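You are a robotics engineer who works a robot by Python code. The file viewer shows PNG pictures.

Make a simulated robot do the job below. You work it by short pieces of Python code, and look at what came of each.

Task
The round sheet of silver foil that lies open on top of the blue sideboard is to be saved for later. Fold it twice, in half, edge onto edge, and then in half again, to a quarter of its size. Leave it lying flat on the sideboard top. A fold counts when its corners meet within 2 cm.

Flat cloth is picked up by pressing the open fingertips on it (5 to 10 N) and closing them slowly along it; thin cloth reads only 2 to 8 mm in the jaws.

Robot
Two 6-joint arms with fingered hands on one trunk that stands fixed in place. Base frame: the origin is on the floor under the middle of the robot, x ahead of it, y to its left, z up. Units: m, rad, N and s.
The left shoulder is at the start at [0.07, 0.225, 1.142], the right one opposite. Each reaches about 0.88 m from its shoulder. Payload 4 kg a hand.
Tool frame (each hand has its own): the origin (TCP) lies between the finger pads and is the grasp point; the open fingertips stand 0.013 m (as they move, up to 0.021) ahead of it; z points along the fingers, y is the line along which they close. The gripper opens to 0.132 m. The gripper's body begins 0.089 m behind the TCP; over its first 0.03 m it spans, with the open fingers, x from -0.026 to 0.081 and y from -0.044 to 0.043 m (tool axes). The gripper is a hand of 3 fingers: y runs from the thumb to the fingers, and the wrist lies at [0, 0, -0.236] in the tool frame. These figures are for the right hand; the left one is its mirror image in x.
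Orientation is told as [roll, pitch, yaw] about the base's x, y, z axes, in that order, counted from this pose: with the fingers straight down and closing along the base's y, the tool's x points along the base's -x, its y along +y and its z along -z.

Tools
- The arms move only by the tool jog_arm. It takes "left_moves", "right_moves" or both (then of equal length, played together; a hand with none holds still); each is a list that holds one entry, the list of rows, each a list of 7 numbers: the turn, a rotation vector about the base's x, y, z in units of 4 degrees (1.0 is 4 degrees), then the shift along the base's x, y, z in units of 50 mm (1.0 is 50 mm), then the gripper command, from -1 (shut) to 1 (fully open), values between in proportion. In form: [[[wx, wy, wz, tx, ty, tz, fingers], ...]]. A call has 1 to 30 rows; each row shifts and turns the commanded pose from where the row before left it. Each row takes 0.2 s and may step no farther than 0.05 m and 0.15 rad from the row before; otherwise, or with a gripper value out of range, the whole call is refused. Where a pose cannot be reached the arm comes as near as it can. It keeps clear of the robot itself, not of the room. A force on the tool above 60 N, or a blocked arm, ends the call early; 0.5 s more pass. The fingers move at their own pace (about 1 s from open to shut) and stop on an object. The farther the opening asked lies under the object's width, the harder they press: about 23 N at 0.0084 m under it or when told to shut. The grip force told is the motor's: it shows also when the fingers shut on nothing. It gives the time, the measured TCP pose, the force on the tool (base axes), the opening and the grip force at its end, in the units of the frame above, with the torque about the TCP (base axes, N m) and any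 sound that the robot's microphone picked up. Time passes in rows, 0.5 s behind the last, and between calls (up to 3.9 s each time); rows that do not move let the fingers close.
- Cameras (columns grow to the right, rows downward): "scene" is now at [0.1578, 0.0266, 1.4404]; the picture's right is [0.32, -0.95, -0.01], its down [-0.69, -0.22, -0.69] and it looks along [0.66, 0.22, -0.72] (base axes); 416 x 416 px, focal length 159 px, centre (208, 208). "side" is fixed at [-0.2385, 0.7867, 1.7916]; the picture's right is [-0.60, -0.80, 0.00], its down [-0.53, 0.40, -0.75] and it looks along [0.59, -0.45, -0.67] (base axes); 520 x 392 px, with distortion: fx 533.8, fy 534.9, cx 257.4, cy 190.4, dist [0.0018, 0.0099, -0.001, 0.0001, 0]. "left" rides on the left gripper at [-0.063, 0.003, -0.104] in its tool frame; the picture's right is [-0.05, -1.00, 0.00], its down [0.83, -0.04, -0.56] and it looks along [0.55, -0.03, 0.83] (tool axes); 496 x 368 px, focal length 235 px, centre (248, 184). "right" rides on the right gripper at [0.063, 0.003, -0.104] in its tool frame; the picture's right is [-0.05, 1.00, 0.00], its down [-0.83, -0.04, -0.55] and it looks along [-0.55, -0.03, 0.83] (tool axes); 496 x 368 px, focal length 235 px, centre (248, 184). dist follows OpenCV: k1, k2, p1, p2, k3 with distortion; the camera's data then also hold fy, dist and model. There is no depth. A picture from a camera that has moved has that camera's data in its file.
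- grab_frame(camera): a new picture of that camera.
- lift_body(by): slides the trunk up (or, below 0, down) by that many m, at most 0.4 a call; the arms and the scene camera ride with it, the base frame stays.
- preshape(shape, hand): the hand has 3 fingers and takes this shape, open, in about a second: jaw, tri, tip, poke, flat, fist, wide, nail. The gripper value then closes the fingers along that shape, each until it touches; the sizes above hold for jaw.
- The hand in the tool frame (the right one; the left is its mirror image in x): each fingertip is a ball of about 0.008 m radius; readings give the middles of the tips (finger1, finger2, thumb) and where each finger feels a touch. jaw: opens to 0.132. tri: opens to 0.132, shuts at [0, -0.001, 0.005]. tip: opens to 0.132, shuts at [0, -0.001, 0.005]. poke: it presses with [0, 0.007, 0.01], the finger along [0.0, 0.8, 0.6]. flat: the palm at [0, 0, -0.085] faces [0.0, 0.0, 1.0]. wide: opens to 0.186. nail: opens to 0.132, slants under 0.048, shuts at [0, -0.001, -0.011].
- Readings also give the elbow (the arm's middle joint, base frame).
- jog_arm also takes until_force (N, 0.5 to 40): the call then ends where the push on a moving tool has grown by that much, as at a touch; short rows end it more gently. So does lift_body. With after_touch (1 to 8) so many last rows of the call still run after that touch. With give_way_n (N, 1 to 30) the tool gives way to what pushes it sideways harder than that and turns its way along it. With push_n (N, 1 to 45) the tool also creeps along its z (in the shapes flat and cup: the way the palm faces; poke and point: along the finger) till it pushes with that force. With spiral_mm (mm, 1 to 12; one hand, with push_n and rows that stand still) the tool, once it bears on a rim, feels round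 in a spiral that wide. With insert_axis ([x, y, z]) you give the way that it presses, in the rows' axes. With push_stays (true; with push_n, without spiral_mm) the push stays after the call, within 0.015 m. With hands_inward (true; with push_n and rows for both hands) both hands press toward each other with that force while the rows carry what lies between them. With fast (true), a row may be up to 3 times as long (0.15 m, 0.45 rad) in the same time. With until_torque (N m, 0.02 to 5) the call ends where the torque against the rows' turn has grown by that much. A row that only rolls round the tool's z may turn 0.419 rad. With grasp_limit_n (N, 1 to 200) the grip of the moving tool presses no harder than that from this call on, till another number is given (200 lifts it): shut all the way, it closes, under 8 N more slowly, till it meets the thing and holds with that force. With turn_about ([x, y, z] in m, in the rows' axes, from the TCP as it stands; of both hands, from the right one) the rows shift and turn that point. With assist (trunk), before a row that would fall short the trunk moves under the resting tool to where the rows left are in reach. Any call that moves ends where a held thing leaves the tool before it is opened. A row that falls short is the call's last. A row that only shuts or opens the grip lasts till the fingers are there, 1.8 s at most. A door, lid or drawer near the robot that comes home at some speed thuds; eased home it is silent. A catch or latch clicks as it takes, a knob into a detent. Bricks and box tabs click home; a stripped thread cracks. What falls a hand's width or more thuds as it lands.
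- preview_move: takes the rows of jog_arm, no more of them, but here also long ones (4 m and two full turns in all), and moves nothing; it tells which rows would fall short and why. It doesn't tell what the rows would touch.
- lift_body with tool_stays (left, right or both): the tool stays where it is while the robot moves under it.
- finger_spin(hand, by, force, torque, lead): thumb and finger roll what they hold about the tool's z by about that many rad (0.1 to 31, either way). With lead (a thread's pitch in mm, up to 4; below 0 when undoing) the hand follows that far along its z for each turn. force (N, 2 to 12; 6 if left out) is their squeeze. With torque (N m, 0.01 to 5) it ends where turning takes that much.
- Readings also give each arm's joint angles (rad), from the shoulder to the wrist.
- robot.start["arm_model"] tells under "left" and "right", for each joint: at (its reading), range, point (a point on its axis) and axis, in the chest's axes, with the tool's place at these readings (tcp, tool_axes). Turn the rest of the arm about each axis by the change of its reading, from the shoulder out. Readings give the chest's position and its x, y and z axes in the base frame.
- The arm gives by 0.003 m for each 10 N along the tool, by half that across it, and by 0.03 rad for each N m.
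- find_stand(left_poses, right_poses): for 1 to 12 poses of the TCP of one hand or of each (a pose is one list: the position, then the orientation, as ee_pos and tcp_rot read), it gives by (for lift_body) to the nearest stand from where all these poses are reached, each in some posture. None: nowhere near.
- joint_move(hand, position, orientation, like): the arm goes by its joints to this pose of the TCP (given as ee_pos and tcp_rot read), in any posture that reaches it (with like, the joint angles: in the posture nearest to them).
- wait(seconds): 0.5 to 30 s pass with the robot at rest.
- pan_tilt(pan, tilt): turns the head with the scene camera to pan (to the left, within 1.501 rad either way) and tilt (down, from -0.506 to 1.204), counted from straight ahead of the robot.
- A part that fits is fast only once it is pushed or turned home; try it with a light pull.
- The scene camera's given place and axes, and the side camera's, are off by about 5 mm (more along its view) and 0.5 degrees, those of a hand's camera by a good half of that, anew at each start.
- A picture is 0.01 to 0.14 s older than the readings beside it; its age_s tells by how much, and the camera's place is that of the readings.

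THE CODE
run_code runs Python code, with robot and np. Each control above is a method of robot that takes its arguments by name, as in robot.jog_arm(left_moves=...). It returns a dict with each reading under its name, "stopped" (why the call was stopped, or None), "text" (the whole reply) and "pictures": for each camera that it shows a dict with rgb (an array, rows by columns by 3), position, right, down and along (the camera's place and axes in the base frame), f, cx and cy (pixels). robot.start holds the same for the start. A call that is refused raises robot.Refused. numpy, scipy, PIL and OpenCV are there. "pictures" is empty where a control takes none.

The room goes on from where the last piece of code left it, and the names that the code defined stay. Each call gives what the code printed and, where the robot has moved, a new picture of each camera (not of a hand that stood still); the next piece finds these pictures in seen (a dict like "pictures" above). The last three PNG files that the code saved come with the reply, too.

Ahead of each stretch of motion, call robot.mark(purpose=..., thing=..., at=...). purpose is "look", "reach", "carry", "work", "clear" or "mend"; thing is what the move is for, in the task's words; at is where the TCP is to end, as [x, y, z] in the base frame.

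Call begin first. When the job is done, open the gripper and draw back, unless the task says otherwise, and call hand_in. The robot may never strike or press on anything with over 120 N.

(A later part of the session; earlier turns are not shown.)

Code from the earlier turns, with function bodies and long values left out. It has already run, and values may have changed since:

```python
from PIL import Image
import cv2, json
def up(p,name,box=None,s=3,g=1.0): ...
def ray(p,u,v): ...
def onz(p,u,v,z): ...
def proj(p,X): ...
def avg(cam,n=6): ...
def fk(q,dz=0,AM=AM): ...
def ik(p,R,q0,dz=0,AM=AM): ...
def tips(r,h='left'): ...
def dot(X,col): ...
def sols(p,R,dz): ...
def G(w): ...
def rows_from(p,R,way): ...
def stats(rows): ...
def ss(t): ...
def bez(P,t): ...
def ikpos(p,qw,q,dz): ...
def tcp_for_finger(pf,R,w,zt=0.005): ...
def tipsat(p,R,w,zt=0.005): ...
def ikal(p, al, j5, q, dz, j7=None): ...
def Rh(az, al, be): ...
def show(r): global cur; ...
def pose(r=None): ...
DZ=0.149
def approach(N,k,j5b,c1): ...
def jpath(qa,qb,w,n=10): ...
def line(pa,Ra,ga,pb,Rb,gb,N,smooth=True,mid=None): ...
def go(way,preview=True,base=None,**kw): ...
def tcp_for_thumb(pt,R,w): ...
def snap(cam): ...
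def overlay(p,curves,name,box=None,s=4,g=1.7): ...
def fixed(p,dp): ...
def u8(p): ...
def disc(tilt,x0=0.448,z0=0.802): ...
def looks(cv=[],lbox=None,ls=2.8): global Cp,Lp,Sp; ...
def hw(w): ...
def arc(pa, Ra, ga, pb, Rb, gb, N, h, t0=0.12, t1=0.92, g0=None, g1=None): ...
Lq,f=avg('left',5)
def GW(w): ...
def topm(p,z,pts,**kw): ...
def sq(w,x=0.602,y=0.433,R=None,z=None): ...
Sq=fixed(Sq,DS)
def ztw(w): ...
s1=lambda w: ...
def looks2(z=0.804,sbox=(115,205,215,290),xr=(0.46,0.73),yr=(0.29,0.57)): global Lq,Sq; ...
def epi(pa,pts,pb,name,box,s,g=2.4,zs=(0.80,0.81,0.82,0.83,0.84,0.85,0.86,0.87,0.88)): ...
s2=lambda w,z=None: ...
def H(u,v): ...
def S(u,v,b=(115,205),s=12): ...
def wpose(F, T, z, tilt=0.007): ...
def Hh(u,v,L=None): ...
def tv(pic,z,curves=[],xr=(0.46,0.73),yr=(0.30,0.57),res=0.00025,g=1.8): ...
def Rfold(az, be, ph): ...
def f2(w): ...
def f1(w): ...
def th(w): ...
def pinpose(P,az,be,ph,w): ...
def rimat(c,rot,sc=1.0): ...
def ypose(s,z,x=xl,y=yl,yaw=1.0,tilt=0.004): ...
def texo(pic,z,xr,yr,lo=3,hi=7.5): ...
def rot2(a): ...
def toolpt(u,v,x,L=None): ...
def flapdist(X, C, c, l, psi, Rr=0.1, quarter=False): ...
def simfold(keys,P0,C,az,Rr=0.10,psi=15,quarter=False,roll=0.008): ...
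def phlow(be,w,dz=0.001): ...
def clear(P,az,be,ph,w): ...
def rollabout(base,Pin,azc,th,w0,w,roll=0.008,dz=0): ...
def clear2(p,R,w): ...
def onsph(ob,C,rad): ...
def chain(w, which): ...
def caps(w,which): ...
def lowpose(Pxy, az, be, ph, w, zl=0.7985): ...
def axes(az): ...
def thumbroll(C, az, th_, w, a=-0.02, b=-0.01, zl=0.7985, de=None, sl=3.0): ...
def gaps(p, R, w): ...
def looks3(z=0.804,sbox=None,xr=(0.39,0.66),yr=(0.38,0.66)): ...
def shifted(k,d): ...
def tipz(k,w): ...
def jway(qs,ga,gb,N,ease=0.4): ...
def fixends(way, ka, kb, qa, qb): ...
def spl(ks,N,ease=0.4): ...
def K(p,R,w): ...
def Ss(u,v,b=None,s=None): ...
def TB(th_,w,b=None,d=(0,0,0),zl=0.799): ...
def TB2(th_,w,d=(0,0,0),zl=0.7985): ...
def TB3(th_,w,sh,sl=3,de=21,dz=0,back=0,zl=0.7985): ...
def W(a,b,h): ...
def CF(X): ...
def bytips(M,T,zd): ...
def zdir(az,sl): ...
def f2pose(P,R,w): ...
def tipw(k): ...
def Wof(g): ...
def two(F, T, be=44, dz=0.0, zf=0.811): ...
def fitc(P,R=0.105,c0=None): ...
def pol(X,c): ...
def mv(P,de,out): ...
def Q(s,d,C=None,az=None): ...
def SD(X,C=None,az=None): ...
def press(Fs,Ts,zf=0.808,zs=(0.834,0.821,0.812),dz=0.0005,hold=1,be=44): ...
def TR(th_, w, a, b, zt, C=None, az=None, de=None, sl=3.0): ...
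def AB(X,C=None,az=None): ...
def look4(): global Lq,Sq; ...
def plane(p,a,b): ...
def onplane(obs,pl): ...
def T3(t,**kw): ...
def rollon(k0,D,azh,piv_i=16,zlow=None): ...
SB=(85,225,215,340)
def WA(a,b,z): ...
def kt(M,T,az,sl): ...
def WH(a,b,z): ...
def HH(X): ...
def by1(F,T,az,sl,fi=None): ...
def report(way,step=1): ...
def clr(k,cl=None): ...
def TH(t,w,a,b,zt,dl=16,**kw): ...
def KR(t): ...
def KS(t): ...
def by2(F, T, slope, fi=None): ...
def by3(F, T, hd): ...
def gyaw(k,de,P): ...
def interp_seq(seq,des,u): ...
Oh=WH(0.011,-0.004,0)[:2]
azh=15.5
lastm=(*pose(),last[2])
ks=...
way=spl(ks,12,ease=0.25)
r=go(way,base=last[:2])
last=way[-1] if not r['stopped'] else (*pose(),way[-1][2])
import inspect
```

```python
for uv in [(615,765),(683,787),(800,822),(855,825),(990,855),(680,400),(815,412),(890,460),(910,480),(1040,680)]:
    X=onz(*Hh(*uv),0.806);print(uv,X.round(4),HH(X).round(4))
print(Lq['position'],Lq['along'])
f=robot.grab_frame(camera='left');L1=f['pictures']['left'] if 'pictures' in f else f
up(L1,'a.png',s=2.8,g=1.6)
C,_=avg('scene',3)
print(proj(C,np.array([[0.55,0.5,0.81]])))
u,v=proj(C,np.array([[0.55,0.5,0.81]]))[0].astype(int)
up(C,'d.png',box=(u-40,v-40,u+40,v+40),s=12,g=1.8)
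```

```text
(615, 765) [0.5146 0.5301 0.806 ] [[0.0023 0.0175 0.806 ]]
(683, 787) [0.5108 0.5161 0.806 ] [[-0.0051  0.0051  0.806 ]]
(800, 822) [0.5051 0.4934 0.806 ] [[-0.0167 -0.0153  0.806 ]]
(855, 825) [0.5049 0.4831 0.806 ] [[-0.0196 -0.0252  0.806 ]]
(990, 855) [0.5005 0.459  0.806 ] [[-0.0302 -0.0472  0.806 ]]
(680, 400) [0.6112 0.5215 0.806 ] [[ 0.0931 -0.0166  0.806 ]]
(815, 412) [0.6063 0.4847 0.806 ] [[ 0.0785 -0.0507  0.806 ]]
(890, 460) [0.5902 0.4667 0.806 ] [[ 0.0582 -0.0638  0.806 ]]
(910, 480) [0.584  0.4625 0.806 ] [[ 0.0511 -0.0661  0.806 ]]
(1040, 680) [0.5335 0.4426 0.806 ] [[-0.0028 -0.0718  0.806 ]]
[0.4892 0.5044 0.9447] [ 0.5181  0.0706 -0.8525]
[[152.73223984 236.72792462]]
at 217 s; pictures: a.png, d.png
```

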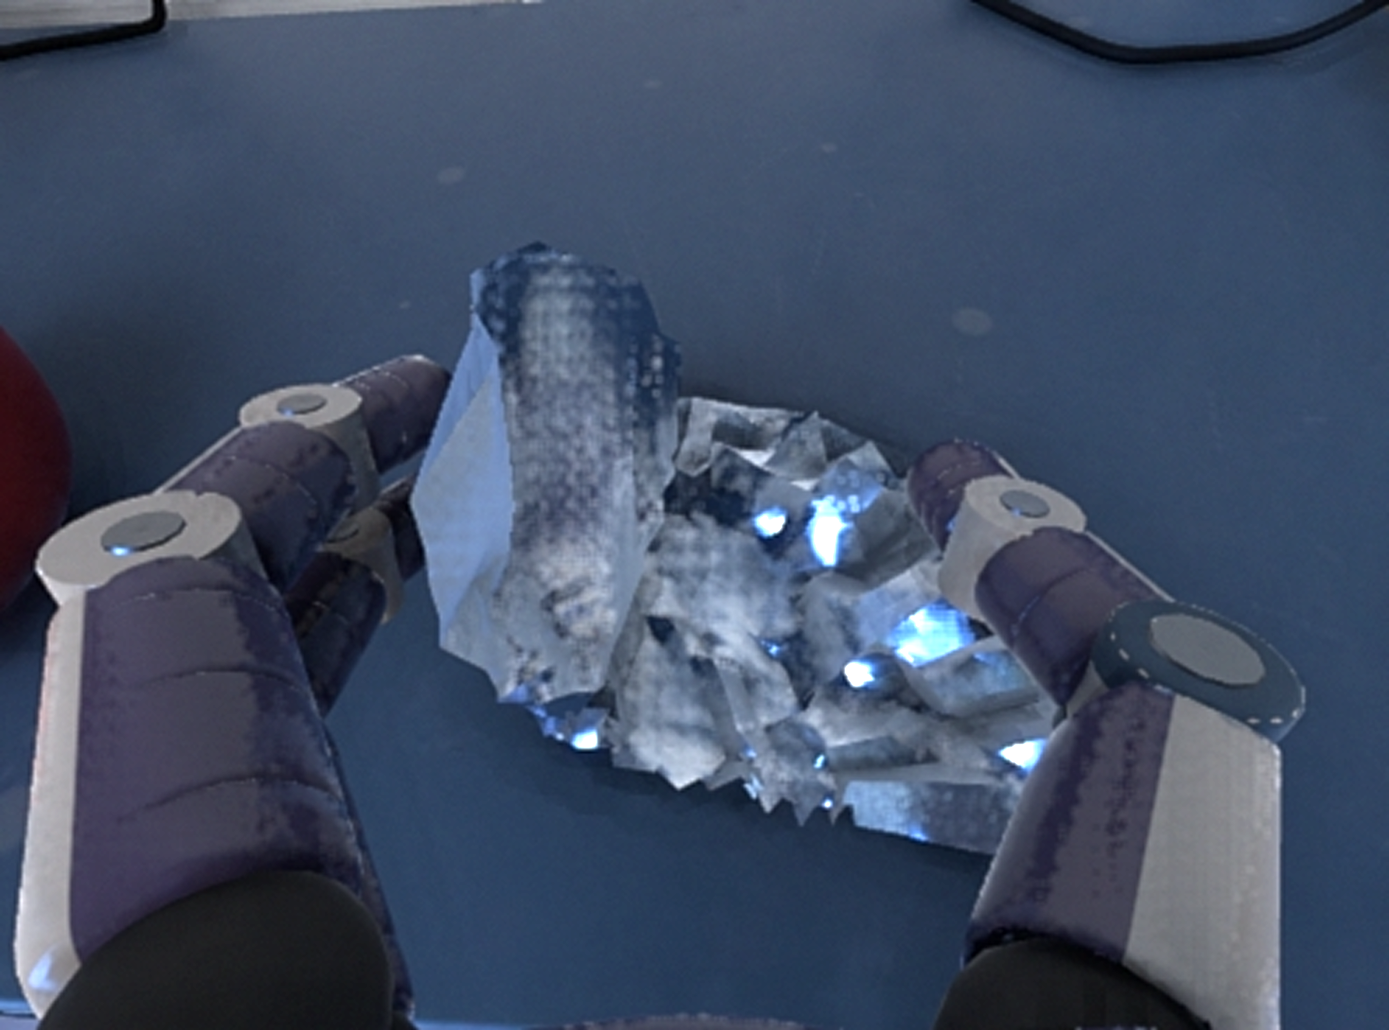

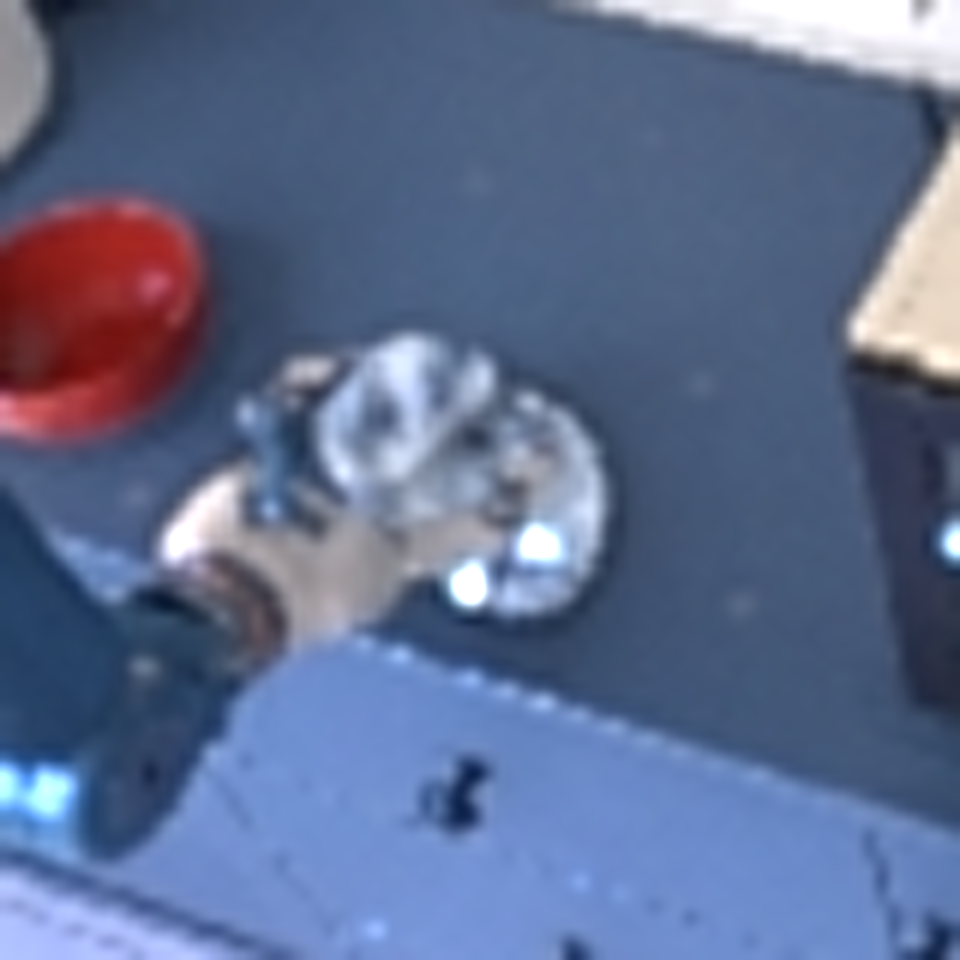

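```python
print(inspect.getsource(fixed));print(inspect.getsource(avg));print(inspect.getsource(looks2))
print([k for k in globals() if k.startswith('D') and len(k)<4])
pts=[Hh(*uv)[1:] for uv in [(412,500),(475,275),(540,243),(640,280),(680,345),(680,400)]]
zs=(0.80,0.81,0.82,0.83,0.84,0.85,0.86,0.87,0.88,0.89,0.90)
epi(Lq,pts,Sq,'c.png',SB,9,zs=zs)
C,_=avg('scene',6)
try:
    C=fixed(C,DC)
except Exception as e: print(e)
epi(Lq,pts,C,'d.png',(u-30,v-30,u+30,v+30),16,g=1.5,zs=zs)
```

```text
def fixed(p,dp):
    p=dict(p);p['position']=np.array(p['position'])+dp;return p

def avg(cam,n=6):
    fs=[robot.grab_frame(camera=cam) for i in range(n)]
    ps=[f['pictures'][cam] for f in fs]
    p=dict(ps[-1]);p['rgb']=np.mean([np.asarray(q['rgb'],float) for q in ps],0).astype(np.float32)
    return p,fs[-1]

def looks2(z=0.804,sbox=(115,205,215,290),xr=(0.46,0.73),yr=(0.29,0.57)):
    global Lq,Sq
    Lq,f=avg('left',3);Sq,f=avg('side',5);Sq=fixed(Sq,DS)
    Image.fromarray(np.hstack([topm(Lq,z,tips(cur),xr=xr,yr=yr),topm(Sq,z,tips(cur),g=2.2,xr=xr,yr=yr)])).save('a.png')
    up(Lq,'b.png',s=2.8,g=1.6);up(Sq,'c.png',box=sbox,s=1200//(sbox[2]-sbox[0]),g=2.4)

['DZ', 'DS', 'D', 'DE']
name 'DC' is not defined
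at 217 s; pictures: c.png, d.png
```

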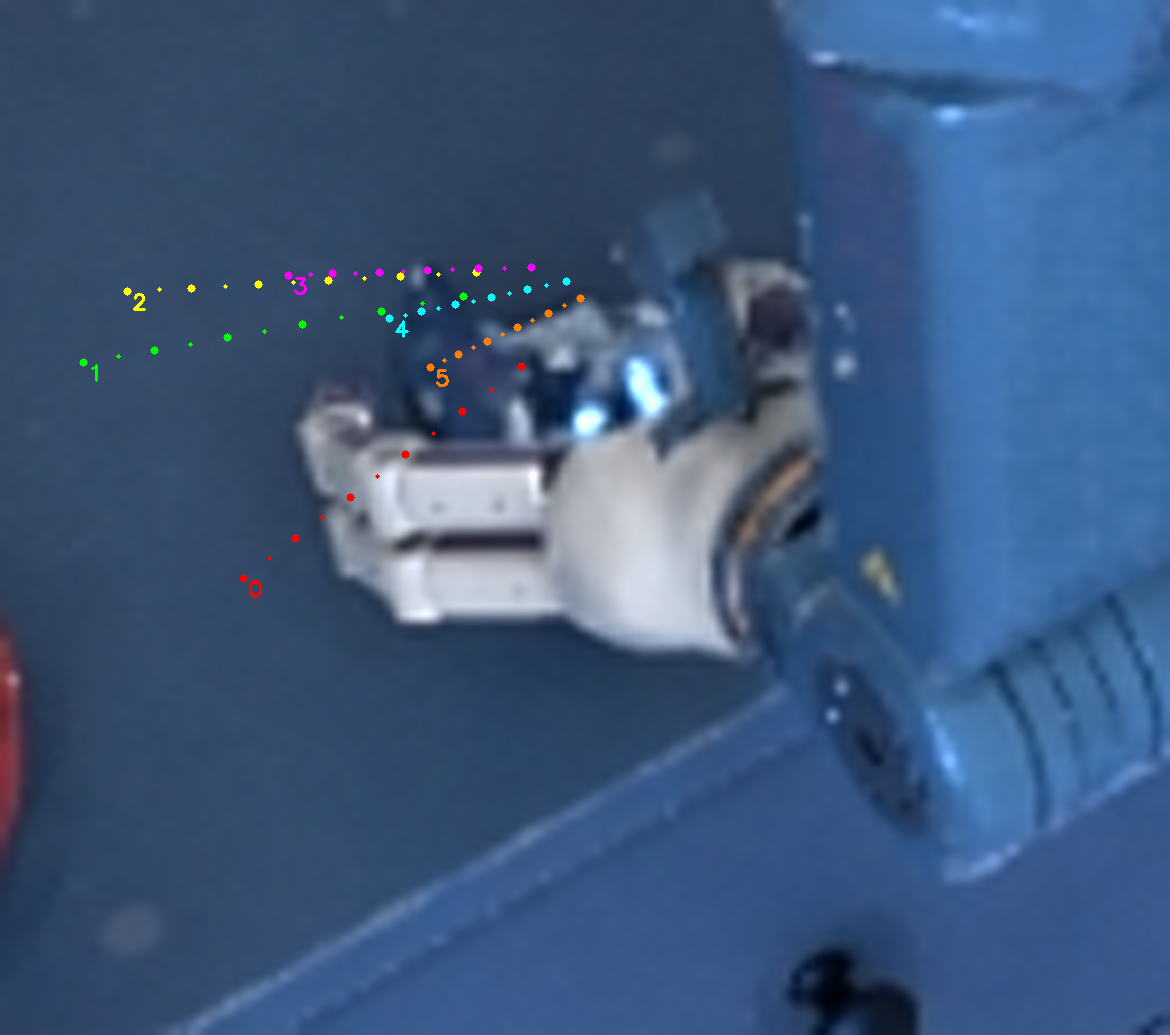

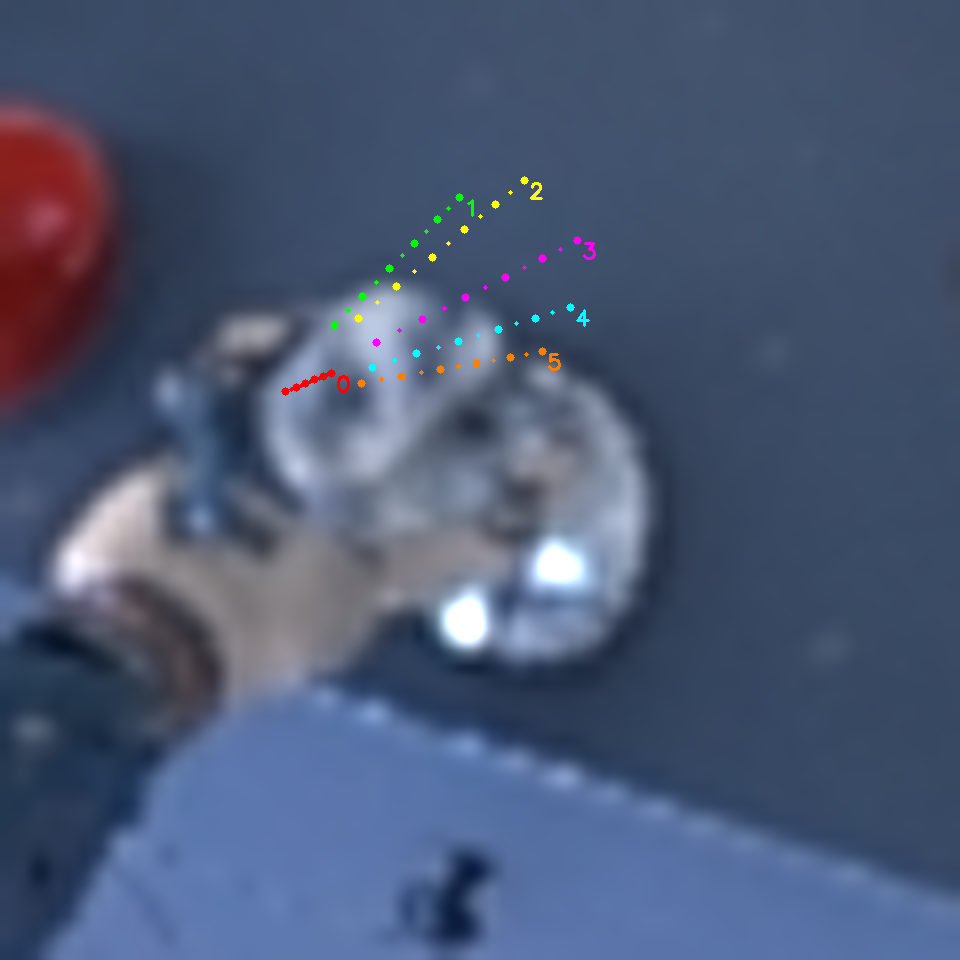

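```python
Oh=np.array([0.5125,0.516]);azh=-11.0
for uv,z in [((412,500),0.885),((412,500),0.895),((470,330),0.89),((475,275),0.885),((540,243),0.878),((640,280),0.853),((680,345),0.832),((680,400),0.806),((660,520),0.83),((600,690),0.83),((615,765),0.806),((545,735),0.82),((498,700),0.84),((440,648),0.865),((815,412),0.806),((890,460),0.806),((990,855),0.806)]:
    X=onz(*Hh(*uv),z);h=HH(X)[0];print(uv,X.round(4),h.round(4),'r',np.linalg.norm(h-[0,0,0.805]).round(4))
# edge chain with known lengths
def step(P,uv,L):
    o,d=ray(*Hh(*uv));t=(P-o)@d;q=L*L-np.sum((o+t*d-P)**2)
    if q<0: print('short',np.sqrt(np.sum((o+t*d-P)**2)));return o+t*d
    return o+(t-np.sqrt(q))*d
P=onz(*Hh(615,765),0.806)
for uv,L in [((545,735),0.014),((498,700),0.021),((440,648),0.022),((412,500),0.033)]:
    P=step(P,uv,L);print(uv,HH(P).round(4))
print(HH(tips(cur)).round(4),HH(Lq['position']).round(4))
up(Lq,'b.png',box=(130,130,330,320),s=6,g=1.7)
```

```text
(412, 500) [0.5276 0.5411 0.885 ] [0.0101 0.0275 0.885 ] r 0.0852
(412, 500) [0.5212 0.5349 0.895 ] [0.0049 0.0203 0.895 ] r 0.0924
(470, 330) [0.5489 0.5373 0.89  ] [0.0317 0.0279 0.89  ] r 0.0949
(475, 275) [0.5654 0.542  0.885 ] [0.047  0.0356 0.885 ] r 0.0994
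(540, 243) [0.5818 0.5371 0.878 ] [0.064 0.034 0.878] r 0.1029
(640, 280) [0.6032 0.5258 0.853 ] [0.0872 0.0269 0.853 ] r 0.1031
(680, 345) [0.6056 0.5191 0.832 ] [0.0908 0.0208 0.832 ] r 0.097
(680, 400) [0.6112 0.5215 0.806 ] [0.0958 0.0242 0.806 ] r 0.0988
(660, 520) [0.558  0.5211 0.83  ] [0.0437 0.0137 0.83  ] r 0.0522
(600, 690) [0.5228 0.5296 0.83  ] [0.0075 0.0153 0.83  ] r 0.0303
(615, 765) [0.5146 0.5301 0.806 ] [-7.00e-04  1.42e-02  8.06e-01] r 0.0143
(545, 735) [0.517  0.5413 0.82  ] [-4.00e-04  2.57e-02  8.20e-01] r 0.0298
(498, 700) [0.5179 0.544  0.84  ] [-0.      0.0285  0.84  ] r 0.0451
(440, 648) [0.5177 0.5435 0.865 ] [-2.00e-04  2.80e-02  8.65e-01] r 0.0662
(815, 412) [0.6063 0.4847 0.806 ] [ 0.0981 -0.0128  0.806 ] r 0.0989
(890, 460) [0.5902 0.4667 0.806 ] [ 0.0856 -0.0336  0.806 ] r 0.092
(990, 855) [0.5005 0.459  0.806 ] [-0.0009 -0.0582  0.806 ] r 0.0582
short 0.015372713676308918
(545, 735) [[0.0011 0.0286 0.8111]]
(498, 700) [[0.0016 0.032  0.8318]]
(440, 648) [[0.0027 0.0342 0.8537]]
(412, 500) [[0.01   0.0274 0.8851]]
[[ 0.0443  0.0548  0.8578]
 [ 0.0327  0.0547  0.837 ]
 [ 0.058  -0.0452  0.8371]] [[-0.0207 -0.0158  0.9447]]
at 217 s; pictures: b.png
```

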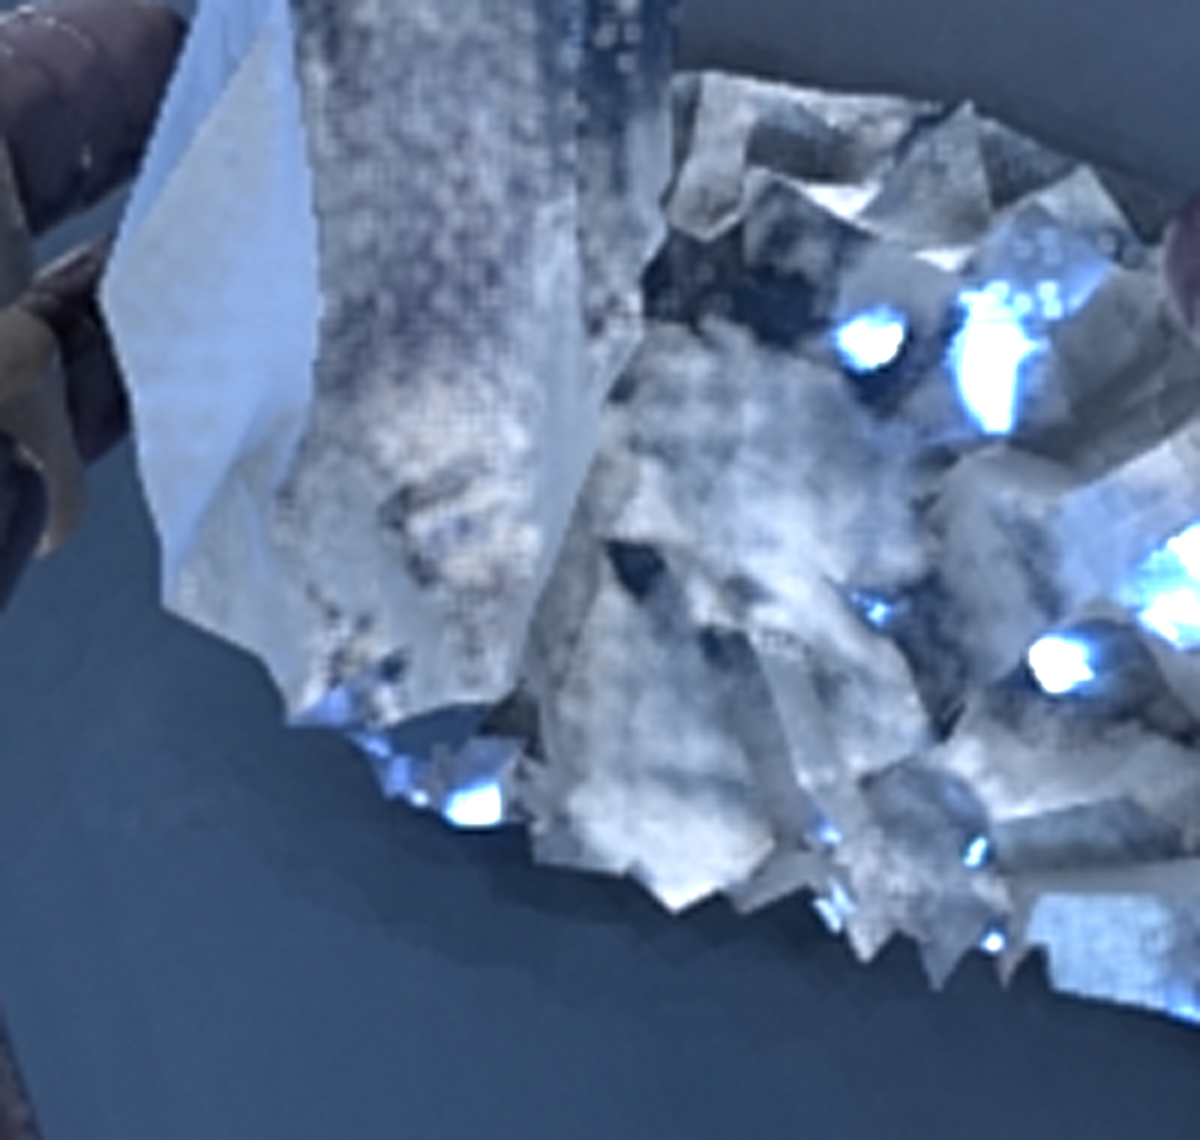

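```python
box=(u-30,v-30,u+30,v+30)
def Cs(a,b): return (C,(a+.5)/16+box[0]-.5,(b+.5)/16+box[1]-.5)
for uv in [(510,355),(545,368),(615,415),(648,500),(635,600),(590,650),(530,662),(470,650),(440,610),(420,595),(465,620),(560,565),(320,685),(560,778)]:
    X=onz(*Cs(*uv),0.806);print(uv,X.round(4),HH(X).round(4))
im=np.clip(cv2.resize(np.asarray(C['rgb'])[box[1]:box[3],box[0]:box[2]],None,fx=16,fy=16,interpolation=cv2.INTER_CUBIC)*1.5,0,255).astype(np.uint8)
def dot(X,c):
    for a,b in (proj(C,np.atleast_2d(X))+0.5-box[:2])*16: cv2.circle(im,(int(a),int(b)),4,c,-1)
dot(np.array(tips(cur)),(255,0,0))
dot(np.array([onz(*Hh(*uv),0.806) for uv in [(615,765),(683,787),(800,822),(855,825),(990,855),(680,400),(815,412),(890,460)]]),(0,255,0))
dot(np.array([[0.469,y,0.80] for y in np.arange(0.35,0.6,0.02)]),(255,255,0))
dot(np.array([WH(0.105*np.cos(t),0.012-0.105*np.sin(t),0.805) for t in np.linspace(0,np.pi/2,10)]),(255,0,255))
Image.fromarray(im).save('d.png')
```

```text
(510, 355) [0.61   0.5341 0.806 ] [[0.0923 0.0363 0.806 ]]
(545, 368) [0.6089 0.5181 0.806 ] [[0.0942 0.0204 0.806 ]]
(615, 415) [0.5981 0.4815 0.806 ] [[ 0.0906 -0.0175  0.806 ]]
(648, 500) [0.5687 0.4507 0.806 ] [[ 0.0676 -0.0534  0.806 ]]
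(635, 600) [0.5303 0.4339 0.806 ] [[ 0.0331 -0.0772  0.806 ]]
(590, 650) [0.5078 0.4386 0.806 ] [[ 0.0102 -0.0768  0.806 ]]
(530, 662) [0.4971 0.4559 0.806 ] [[-0.0036 -0.0619  0.806 ]]
(470, 650) [0.4947 0.4783 0.806 ] [[-0.0103 -0.0404  0.806 ]]
(440, 610) [0.5052 0.4971 0.806 ] [[-0.0036 -0.0199  0.806 ]]
(420, 595) [0.5082 0.5072 0.806 ] [[-0.0026 -0.0094  0.806 ]]
(465, 620) [0.5045 0.4865 0.806 ] [[-0.0023 -0.0305  0.806 ]]
(560, 565) [0.5345 0.4667 0.806 ] [[ 0.031  -0.0442  0.806 ]]
(320, 685) [0.4666 0.5199 0.806 ] [[-0.0458 -0.0049  0.806 ]]
(560, 778) [0.4622 0.423  0.806 ] [[-0.0316 -0.1009  0.806 ]]
at 217 s; pictures: d.png
```

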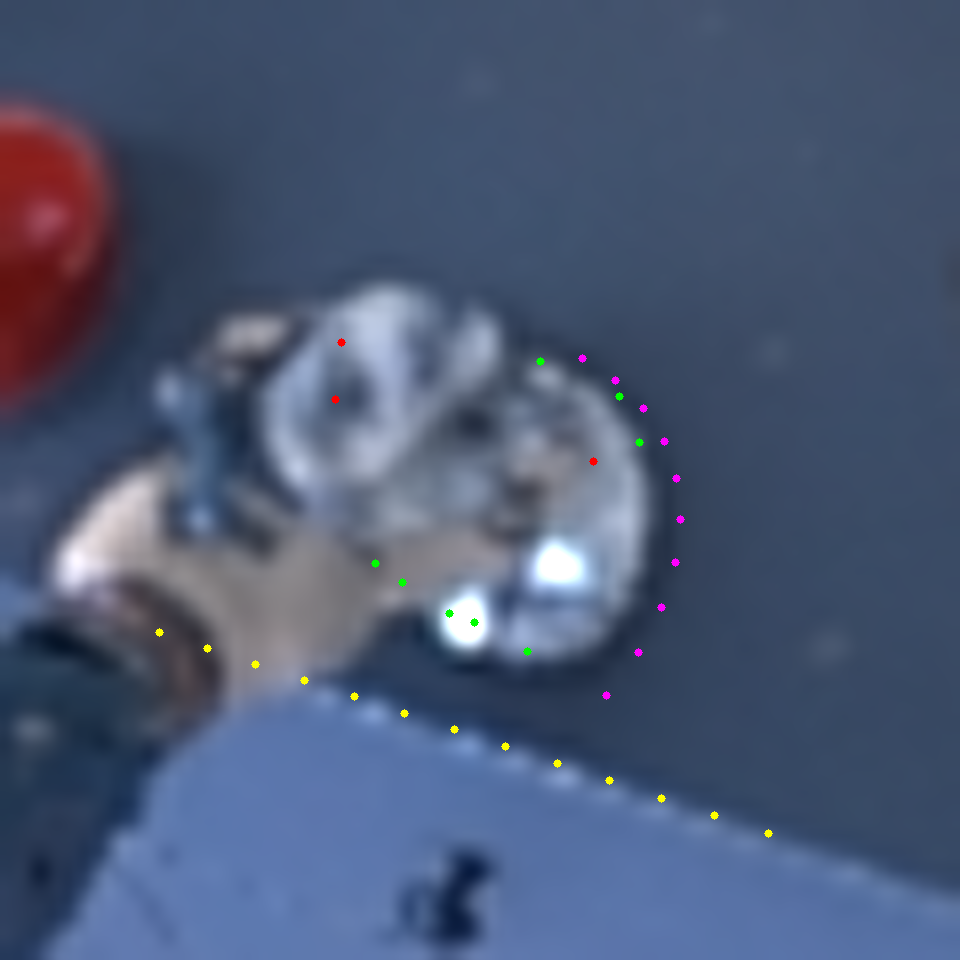

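```python
Oh=np.array([0.5156,0.5317]);azh=-11.0
for w in (0.10,0.06,0.03):
    print(w,chain(w,'t').round(4).tolist())
print(HH(tips(cur)).round(4),HH(Lq['position']).round(4))
```

```text
0.1 [[0.0, -0.058, 0.005, 0.008], [0.0, -0.0598, -0.0179, 0.0095], [0.0, -0.0581, -0.0509, 0.0105], [0.0, -0.028, -0.1, 0.011]]
0.06 [[0.0, -0.038, 0.005, 0.008], [0.0, -0.0494, -0.015, 0.0095], [0.0, -0.0542, -0.0476, 0.0105], [0.0, -0.028, -0.1, 0.011]]
0.03 [[0.0, -0.023, 0.005, 0.008], [0.0, -0.038, -0.0124, 0.0095], [0.0, -0.049, -0.0435, 0.0105], [0.0, -0.028, -0.1, 0.011]]
[[ 0.0442  0.0388  0.8578]
 [ 0.0327  0.0387  0.837 ]
 [ 0.058  -0.0612  0.8371]] [[-0.0207 -0.0318  0.9447]]
at 217 s; pictures: none, as the robot has not moved
```

```python
def prof(s,thd,rho=0.008):
    t=np.radians(thd);sc=np.interp(thd,[85,120,150,175],[0.012,0.006,0.002,0]);s0=sc-rho*t/2
    s=np.asarray(s,float);ph=np.clip((s-s0)/rho,0,t);ex=np.maximum(s-s0-rho*t,0)
    return np.where(s<s0,s,s0+rho*np.sin(ph)+ex*np.cos(t)),0.805+rho*(1-np.cos(ph))+ex*np.sin(t)
gA,gS=np.meshgrid(np.arange(0,0.106,0.002),np.arange(0,0.1,0.002));m=gA**2+(gS*1.05)**2<0.105**2;gA=gA[m];gS=gS[m]
def flap(thd):
    b,z=prof(gS,thd);return np.c_[gA,b,z]
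def ball(thd,af,s0=0.067,r=0.011):
    s=s0-0.008*np.radians(thd-85);b,z=prof(s,thd);t=np.radians(thd)
    return np.array([af,b+r*np.sin(t),z-r*np.cos(t)])
def clr(k,thd):
    w=Wof(k[2]);Fl=flap(thd);out=[]
    for nm,i0 in (('f1',7),('f2',0),('t',0)):
        c=caps(w,nm)[i0:];X=HH(k[0]+c[:,:3]@k[1].T);out.append((np.linalg.norm(X[:,None]-Fl[None],axis=2).min(1)-c[:,3]).min())
    Pm=np.array([[x,y,-0.089] for x in np.linspace(-0.08,0.026,8) for y in np.linspace(-0.044,0.044,7)]);X=HH(k[0]+Pm@k[1].T);out.append(np.linalg.norm(X[:,None]-Fl[None],axis=2).min())
    return np.round(out,3)
T=(0.024,-0.072,0.803)
for af in (0.046,):
  for thd in (85,105,120,135,150,165,175):
    F=ball(thd,af);print(thd,F.round(4))
    for sl in (25,32,40):
        k=by1(F,T,azh+5,sl);w=Wof(k[2]);z=k[1][:,2];ch=chain(w,'t');q,e=ik(k[0],k[1],np.array(cur['left_joint angles']),DZ)
        print('   ',sl,'w',round(w,3),'az',round(np.degrees(np.arctan2(z[1],z[0]))-azh),'sl',round(np.degrees(np.arcsin(-z[2]))),clr(k,thd),'kn',HH(k[0]+ch[1:3,:3]@k[1].T).round(3).tolist(),'f2',HH(tipw(k))[1].round(3),q.round(2),round(e,4))
```

```text
85 [0.046  0.0293 0.8602]
    25 w 0.101 az 4 sl 26 [-0.004  0.01   0.063  0.041] kn [[0.004, -0.074, 0.813], [-0.026, -0.074, 0.828]] f2 [0.036 0.04  0.841] [ 1.51  0.87  0.    1.4  -1.05  1.12  1.25] 0.0
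    32 w 0.101 az 7 sl 31 [-0.007  0.007  0.063  0.041] kn [[0.005, -0.075, 0.814], [-0.023, -0.077, 0.832]] f2 [0.034 0.039 0.842] [ 1.61  0.9   0.    1.49 -1.    0.98  1.15] 0.0
    40 w 0.101 az 12 sl 36 [-0.01   0.003  0.063  0.041] kn [[0.006, -0.076, 0.816], [-0.02, -0.08, 0.836]] f2 [0.032 0.039 0.844] [ 1.71  0.92  0.    1.58 -0.89  0.83  1.01] 0.0
105 [0.046  0.0071 0.8646]
    25 w 0.085 az 5 sl 25 [0.006 0.011 0.063 0.039] kn [[0.004, -0.077, 0.81], [-0.026, -0.08, 0.824]] f2 [0.036 0.02  0.847] [ 1.52  0.86  0.    1.46 -0.99  1.15  1.05] 0.0
    32 w 0.085 az 9 sl 29 [0.004 0.011 0.063 0.038] kn [[0.004, -0.078, 0.812], [-0.024, -0.083, 0.827]] f2 [0.035 0.02  0.848] [ 1.6   0.88  0.    1.54 -0.92  1.05  0.96] 0.0
    40 w 0.085 az 14 sl 33 [0.    0.011 0.063 0.037] kn [[0.006, -0.079, 0.813], [-0.021, -0.087, 0.831]] f2 [0.032 0.019 0.849] [ 1.68  0.88  0.    1.62 -0.79  0.95  0.83] 0.0
120 [ 0.046  -0.0098  0.8638]
    25 w 0.072 az 6 sl 24 [0.011 0.008 0.063 0.04 ] kn [[0.004, -0.079, 0.808], [-0.027, -0.085, 0.819]] f2 [0.037 0.005 0.847] [ 1.52  0.84  0.    1.48 -0.96  1.18  0.93] 0.0
    32 w 0.072 az 10 sl 27 [0.01  0.008 0.063 0.039] kn [[0.004, -0.08, 0.809], [-0.025, -0.088, 0.822]] f2 [0.035 0.005 0.848] [ 1.58  0.85  0.    1.56 -0.88  1.1   0.84] 0.0
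    40 w 0.072 az 15 sl 31 [0.01  0.009 0.063 0.037] kn [[0.006, -0.082, 0.81], [-0.022, -0.091, 0.824]] f2 [0.033 0.004 0.849] [ 1.64  0.85  0.    1.63 -0.76  1.03  0.73] 0.0
135 [ 0.046  -0.0249  0.8594]
    25 w 0.059 az 6 sl 24 [0.015 0.004 0.053 0.042] kn [[0.004, -0.081, 0.804], [-0.026, -0.088, 0.814]] f2 [ 0.037 -0.009  0.844] [ 1.51  0.83  0.    1.5  -0.95  1.18  0.83] 0.0
    32 w 0.059 az 9 sl 27 [0.015 0.005 0.053 0.041] kn [[0.005, -0.082, 0.805], [-0.025, -0.091, 0.816]] f2 [ 0.036 -0.009  0.845] [ 1.56  0.84  0.    1.56 -0.87  1.13  0.76] 0.0
    40 w 0.059 az 14 sl 29 [0.014 0.005 0.053 0.039] kn [[0.006, -0.084, 0.806], [-0.023, -0.094, 0.818]] f2 [ 0.034 -0.009  0.846] [ 1.61  0.83  0.    1.63 -0.76  1.08  0.66] 0.0
150 [ 0.046  -0.0383  0.8522]
    25 w 0.045 az 5 sl 26 [0.017 0.    0.039 0.046] kn [[0.004, -0.081, 0.803], [-0.026, -0.089, 0.811]] f2 [ 0.038 -0.021  0.838] [ 1.52  0.83  0.    1.51 -0.96  1.16  0.76] 0.0
    32 w 0.045 az 8 sl 27 [0.017 0.001 0.039 0.045] kn [[0.005, -0.082, 0.803], [-0.025, -0.092, 0.813]] f2 [ 0.036 -0.021  0.839] [ 1.56  0.83  0.    1.56 -0.88  1.12  0.69] 0.0
    40 w 0.045 az 12 sl 29 [0.017 0.001 0.039 0.043] kn [[0.006, -0.083, 0.804], [-0.024, -0.094, 0.814]] f2 [ 0.035 -0.021  0.84 ] [ 1.6   0.82  0.    1.62 -0.78  1.09  0.61] 0.0
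165 [ 0.046  -0.0478  0.8426]
    25 w 0.033 az 3 sl 29 [ 0.018 -0.005  0.025  0.053] kn [[0.005, -0.082, 0.802], [-0.026, -0.09, 0.811]] f2 [ 0.038 -0.03   0.829] [ 1.56  0.85  0.    1.52 -1.01  1.07  0.74] 0.0
    32 w 0.033 az 6 sl 30 [ 0.018 -0.004  0.025  0.052] kn [[0.005, -0.082, 0.803], [-0.025, -0.092, 0.812]] f2 [ 0.036 -0.03   0.83 ] [ 1.59  0.84  0.    1.57 -0.94  1.04  0.68] 0.0
    40 w 0.033 az 10 sl 32 [ 0.018 -0.003  0.025  0.05 ] kn [[0.006, -0.083, 0.803], [-0.024, -0.094, 0.812]] f2 [ 0.035 -0.03   0.83 ] [ 1.62  0.83  0.    1.61 -0.84  1.02  0.6 ] 0.0
175 [ 0.046  -0.0526  0.8356]
    25 w 0.025 az 1 sl 33 [ 0.018 -0.007  0.012  0.059] kn [[0.005, -0.082, 0.803], [-0.026, -0.09, 0.812]] f2 [ 0.037 -0.035  0.822] [ 1.61  0.87  0.    1.53 -1.07  0.96  0.78] 0.0
    32 w 0.025 az 4 sl 34 [ 0.018 -0.007  0.011  0.058] kn [[0.005, -0.082, 0.804], [-0.025, -0.092, 0.813]] f2 [ 0.036 -0.035  0.823] [ 1.63  0.86  0.    1.57 -0.99  0.94  0.7 ] 0.0
    40 w 0.025 az 7 sl 35 [ 0.018 -0.006  0.011  0.057] kn [[0.005, -0.083, 0.804], [-0.024, -0.094, 0.814]] f2 [ 0.035 -0.035  0.824] [ 1.66  0.85  0.    1.61 -0.89  0.92  0.62] 0.0
at 217 s; pictures: none, as the robot has not moved
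```

```python
T=(0.025,-0.072,0.803)
for af,s0 in ((0.054,0.057),):
  for thd,az,sl in ((85,0,22),(105,5,30),(120,10,36),(135,12,40),(150,12,42),(165,12,44),(175,12,46)):
    F=ball(thd,af,s0)
    k=by1(F,T,azh+az,sl);w=Wof(k[2]);z=k[1][:,2];ch=chain(w,'t');q,e=ik(k[0],k[1],np.array(cur['left_joint angles']),DZ)
    print(thd,F.round(4),'w',round(w,3),'az',round(np.degrees(np.arctan2(z[1],z[0]))-azh),'sl',round(np.degrees(np.arcsin(-z[2]))),clr(k,thd),'kn',HH(k[0]+ch[1:3,:3]@k[1].T).round(3).tolist(),'f2',HH(tipw(k))[1].round(3),q.round(2),round(e,4))
z=last[1][:,2];print(np.degrees(np.arctan2(z[1],z[0]))-azh,np.degrees(np.arcsin(-z[2])),HH(tipw(last)).round(4),clr(last,85))
```

```text
85 [0.054  0.0284 0.8503] w 0.097 az -4 sl 24 [0.001 0.014 0.061 0.03 ] kn [[0.005, -0.071, 0.812], [-0.025, -0.068, 0.826]] f2 [0.046 0.038 0.83 ] [ 1.41  0.84  0.    1.24 -1.18  1.19  1.47] 0.0
105 [0.054  0.0097 0.8549] w 0.083 az 3 sl 31 [0.007 0.01  0.063 0.028] kn [[0.006, -0.076, 0.813], [-0.023, -0.078, 0.83]] f2 [0.043 0.021 0.837] [ 1.61  0.89  0.    1.46 -1.1   0.96  1.15] 0.0
120 [ 0.054  -0.0048  0.8552] w 0.072 az 10 sl 36 [0.011 0.007 0.054 0.028] kn [[0.007, -0.08, 0.812], [-0.02, -0.087, 0.83]] f2 [0.041 0.008 0.84 ] [ 1.71  0.9   0.    1.59 -0.91  0.83  0.87] 0.0
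135 [ 0.054  -0.0179  0.8523] w 0.061 az 13 sl 39 [0.016 0.004 0.041 0.03 ] kn [[0.008, -0.083, 0.81], [-0.018, -0.093, 0.828]] f2 [ 0.04  -0.004  0.839] [ 1.74  0.87  0.    1.65 -0.77  0.8   0.69] 0.0
150 [ 0.054  -0.0297  0.8472] w 0.05 az 14 sl 40 [0.018 0.001 0.028 0.035] kn [[0.008, -0.084, 0.808], [-0.019, -0.095, 0.825]] f2 [ 0.04  -0.014  0.835] [ 1.74  0.86  0.    1.66 -0.74  0.79  0.6 ] 0.0
165 [ 0.054  -0.0382  0.84  ] w 0.04 az 13 sl 43 [ 0.019 -0.003  0.015  0.045] kn [[0.008, -0.084, 0.808], [-0.018, -0.096, 0.824]] f2 [ 0.04  -0.022  0.829] [ 1.77  0.86  0.    1.66 -0.74  0.71  0.57] 0.0
175 [ 0.054  -0.0427  0.8347] w 0.034 az 12 sl 46 [ 0.019 -0.005  0.002  0.055] kn [[0.008, -0.084, 0.808], [-0.018, -0.096, 0.826]] f2 [ 0.04  -0.027  0.824] [ 1.79  0.86  0.    1.66 -0.74  0.63  0.57] 0.0
14.985954482635682 25.10753674282959 [[ 0.0432  0.0374  0.858 ]
 [ 0.0326  0.0377  0.8364]
 [ 0.0578 -0.0615  0.836 ]] [0.001 0.007 0.059 0.039]
at 217 s; pictures: none, as the robot has not moved
```

```python
Tp=np.array([0.025,-0.072,0.8035])
k1=by1((0.053,0.038,0.858),(0.027,-0.071,0.828),azh+2,20)
k2=by1((0.054,0.037,0.854),(0.025,-0.072,0.816),azh-1,22)
k3=by1((0.054,0.036,0.852),(0.025,-0.072,0.808),azh-1,23)
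k4=by1((0.054,0.035,0.851),Tp,azh-1,24)
way=spl([last,k1],3,ease=0.2)+[k2,k3,k4,k4]
report(way);print([clr(k,85).tolist() for k in way])
robot.mark(purpose='reach',thing='sheet of silver foil: pin the lower quarter',at=k4[0].tolist())
r=go(way,base=last[:2]);last=way[-1] if not r['stopped'] else (*pose(),way[-1][2])
print(HH(tips(cur)).round(4));look4()
```

```text
0.089 [[0.046, 0.038, 0.858], [0.036, 0.04, 0.836], [0.049, -0.065, 0.834]] kn [-0.001, -0.075, 0.856] palm [-0.034, -0.025, 0.892] cam [-0.027, -0.031, 0.942] [ 1.55  0.86  0.    1.45 -0.96  1.11  1.53] 0.0 ([0.05, 0.028, 0.051, 0.051, 0.12, 0.083], 0.199)
0.094 [[0.05, 0.039, 0.858], [0.04, 0.043, 0.836], [0.037, -0.069, 0.831]] kn [-0.013, -0.07, 0.852] palm [-0.039, -0.016, 0.89] cam [-0.034, -0.024, 0.939] [ 1.5   0.88  0.    1.34 -1.14  1.15  1.61] 0.0 ([0.05, 0.028, 0.047, 0.05, 0.116, 0.081], 0.209)
0.098 [[0.053, 0.038, 0.858], [0.044, 0.043, 0.836], [0.027, -0.071, 0.828]] kn [-0.024, -0.064, 0.849] palm [-0.043, -0.008, 0.887] cam [-0.04, -0.017, 0.937] [ 1.44  0.87  0.    1.22 -1.27  1.2   1.68] 0.0 ([0.05, 0.028, 0.044, 0.05, 0.113, 0.078], 0.218)
0.101 [[0.054, 0.037, 0.854], [0.045, 0.044, 0.833], [0.025, -0.072, 0.816]] kn [-0.025, -0.065, 0.839] palm [-0.042, -0.01, 0.881] cam [-0.039, -0.023, 0.93] [ 1.43  0.86  0.    1.22 -1.25  1.19  1.6 ] 0.0 ([0.046, 0.025, 0.034, 0.043, 0.104, 0.074], 0.217)
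0.103 [[0.054, 0.036, 0.852], [0.045, 0.044, 0.831], [0.025, -0.072, 0.808]] kn [-0.025, -0.066, 0.831] palm [-0.042, -0.014, 0.877] cam [-0.038, -0.029, 0.924] [ 1.43  0.85  0.    1.24 -1.21  1.17  1.53] 0.0 ([0.044, 0.024, 0.027, 0.039, 0.097, 0.072], 0.213)
0.103 [[0.054, 0.035, 0.851], [0.045, 0.044, 0.831], [0.025, -0.072, 0.804]] kn [-0.025, -0.067, 0.828] palm [-0.042, -0.016, 0.875] cam [-0.037, -0.033, 0.922] [ 1.43  0.85  0.    1.26 -1.18  1.16  1.48] 0.0 ([0.043, 0.023, 0.024, 0.037, 0.094, 0.072], 0.208)
0.103 [[0.054, 0.035, 0.851], [0.045, 0.044, 0.831], [0.025, -0.072, 0.804]] kn [-0.025, -0.067, 0.828] palm [-0.042, -0.016, 0.875] cam [-0.037, -0.033, 0.922] [ 1.43  0.85  0.    1.26 -1.18  1.16  1.48] 0.0 ([0.043, 0.023, 0.024, 0.037, 0.094, 0.072], 0.208)
[[0.005, 0.012, 0.062, 0.037], [0.008, 0.017, 0.064, 0.036], [0.011, 0.02, 0.065, 0.036], [0.008, 0.02, 0.063, 0.032], [0.006, 0.019, 0.062, 0.03], [0.004, 0.018, 0.061, 0.029], [0.004, 0.018, 0.061, 0.029]]
stopped: None
time 219.1; ee_pos [0.5446, 0.511, 0.83]; tcp_rot [0.619, -1.038, -0.953]; wrist_force [-1.3, 0.5, 9.1]; torque [-0.55, 0.16, -0.06]; width 0.1024; grasp_force 0.0; fingertips [[-0.0116, 0.0591, 0.0065], [0.0119, 0.0597, 0.0065], [0.0003, -0.0588, 0.0044]]; joint angles [1.428, 0.857, 0.0, 1.237, -1.215, 1.166, 1.522]; chest position [0.024, 0.0, 1.2907]
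tips [[0.5759, 0.5566, 0.8547], [0.5692, 0.5669, 0.8347], [0.5264, 0.4584, 0.8106]]
  > left_touch: [-, -, [0.0054, -0.0654, 0.0128]]
  > left joints allow a turn about the tool's z of: [4.538, -1.396]
[[ 0.0544  0.036   0.8547]
 [ 0.0459  0.0448  0.8347]
 [ 0.0246 -0.0699  0.8106]]
at 219 s; pictures: scene, left, side, b.png, c.png
```

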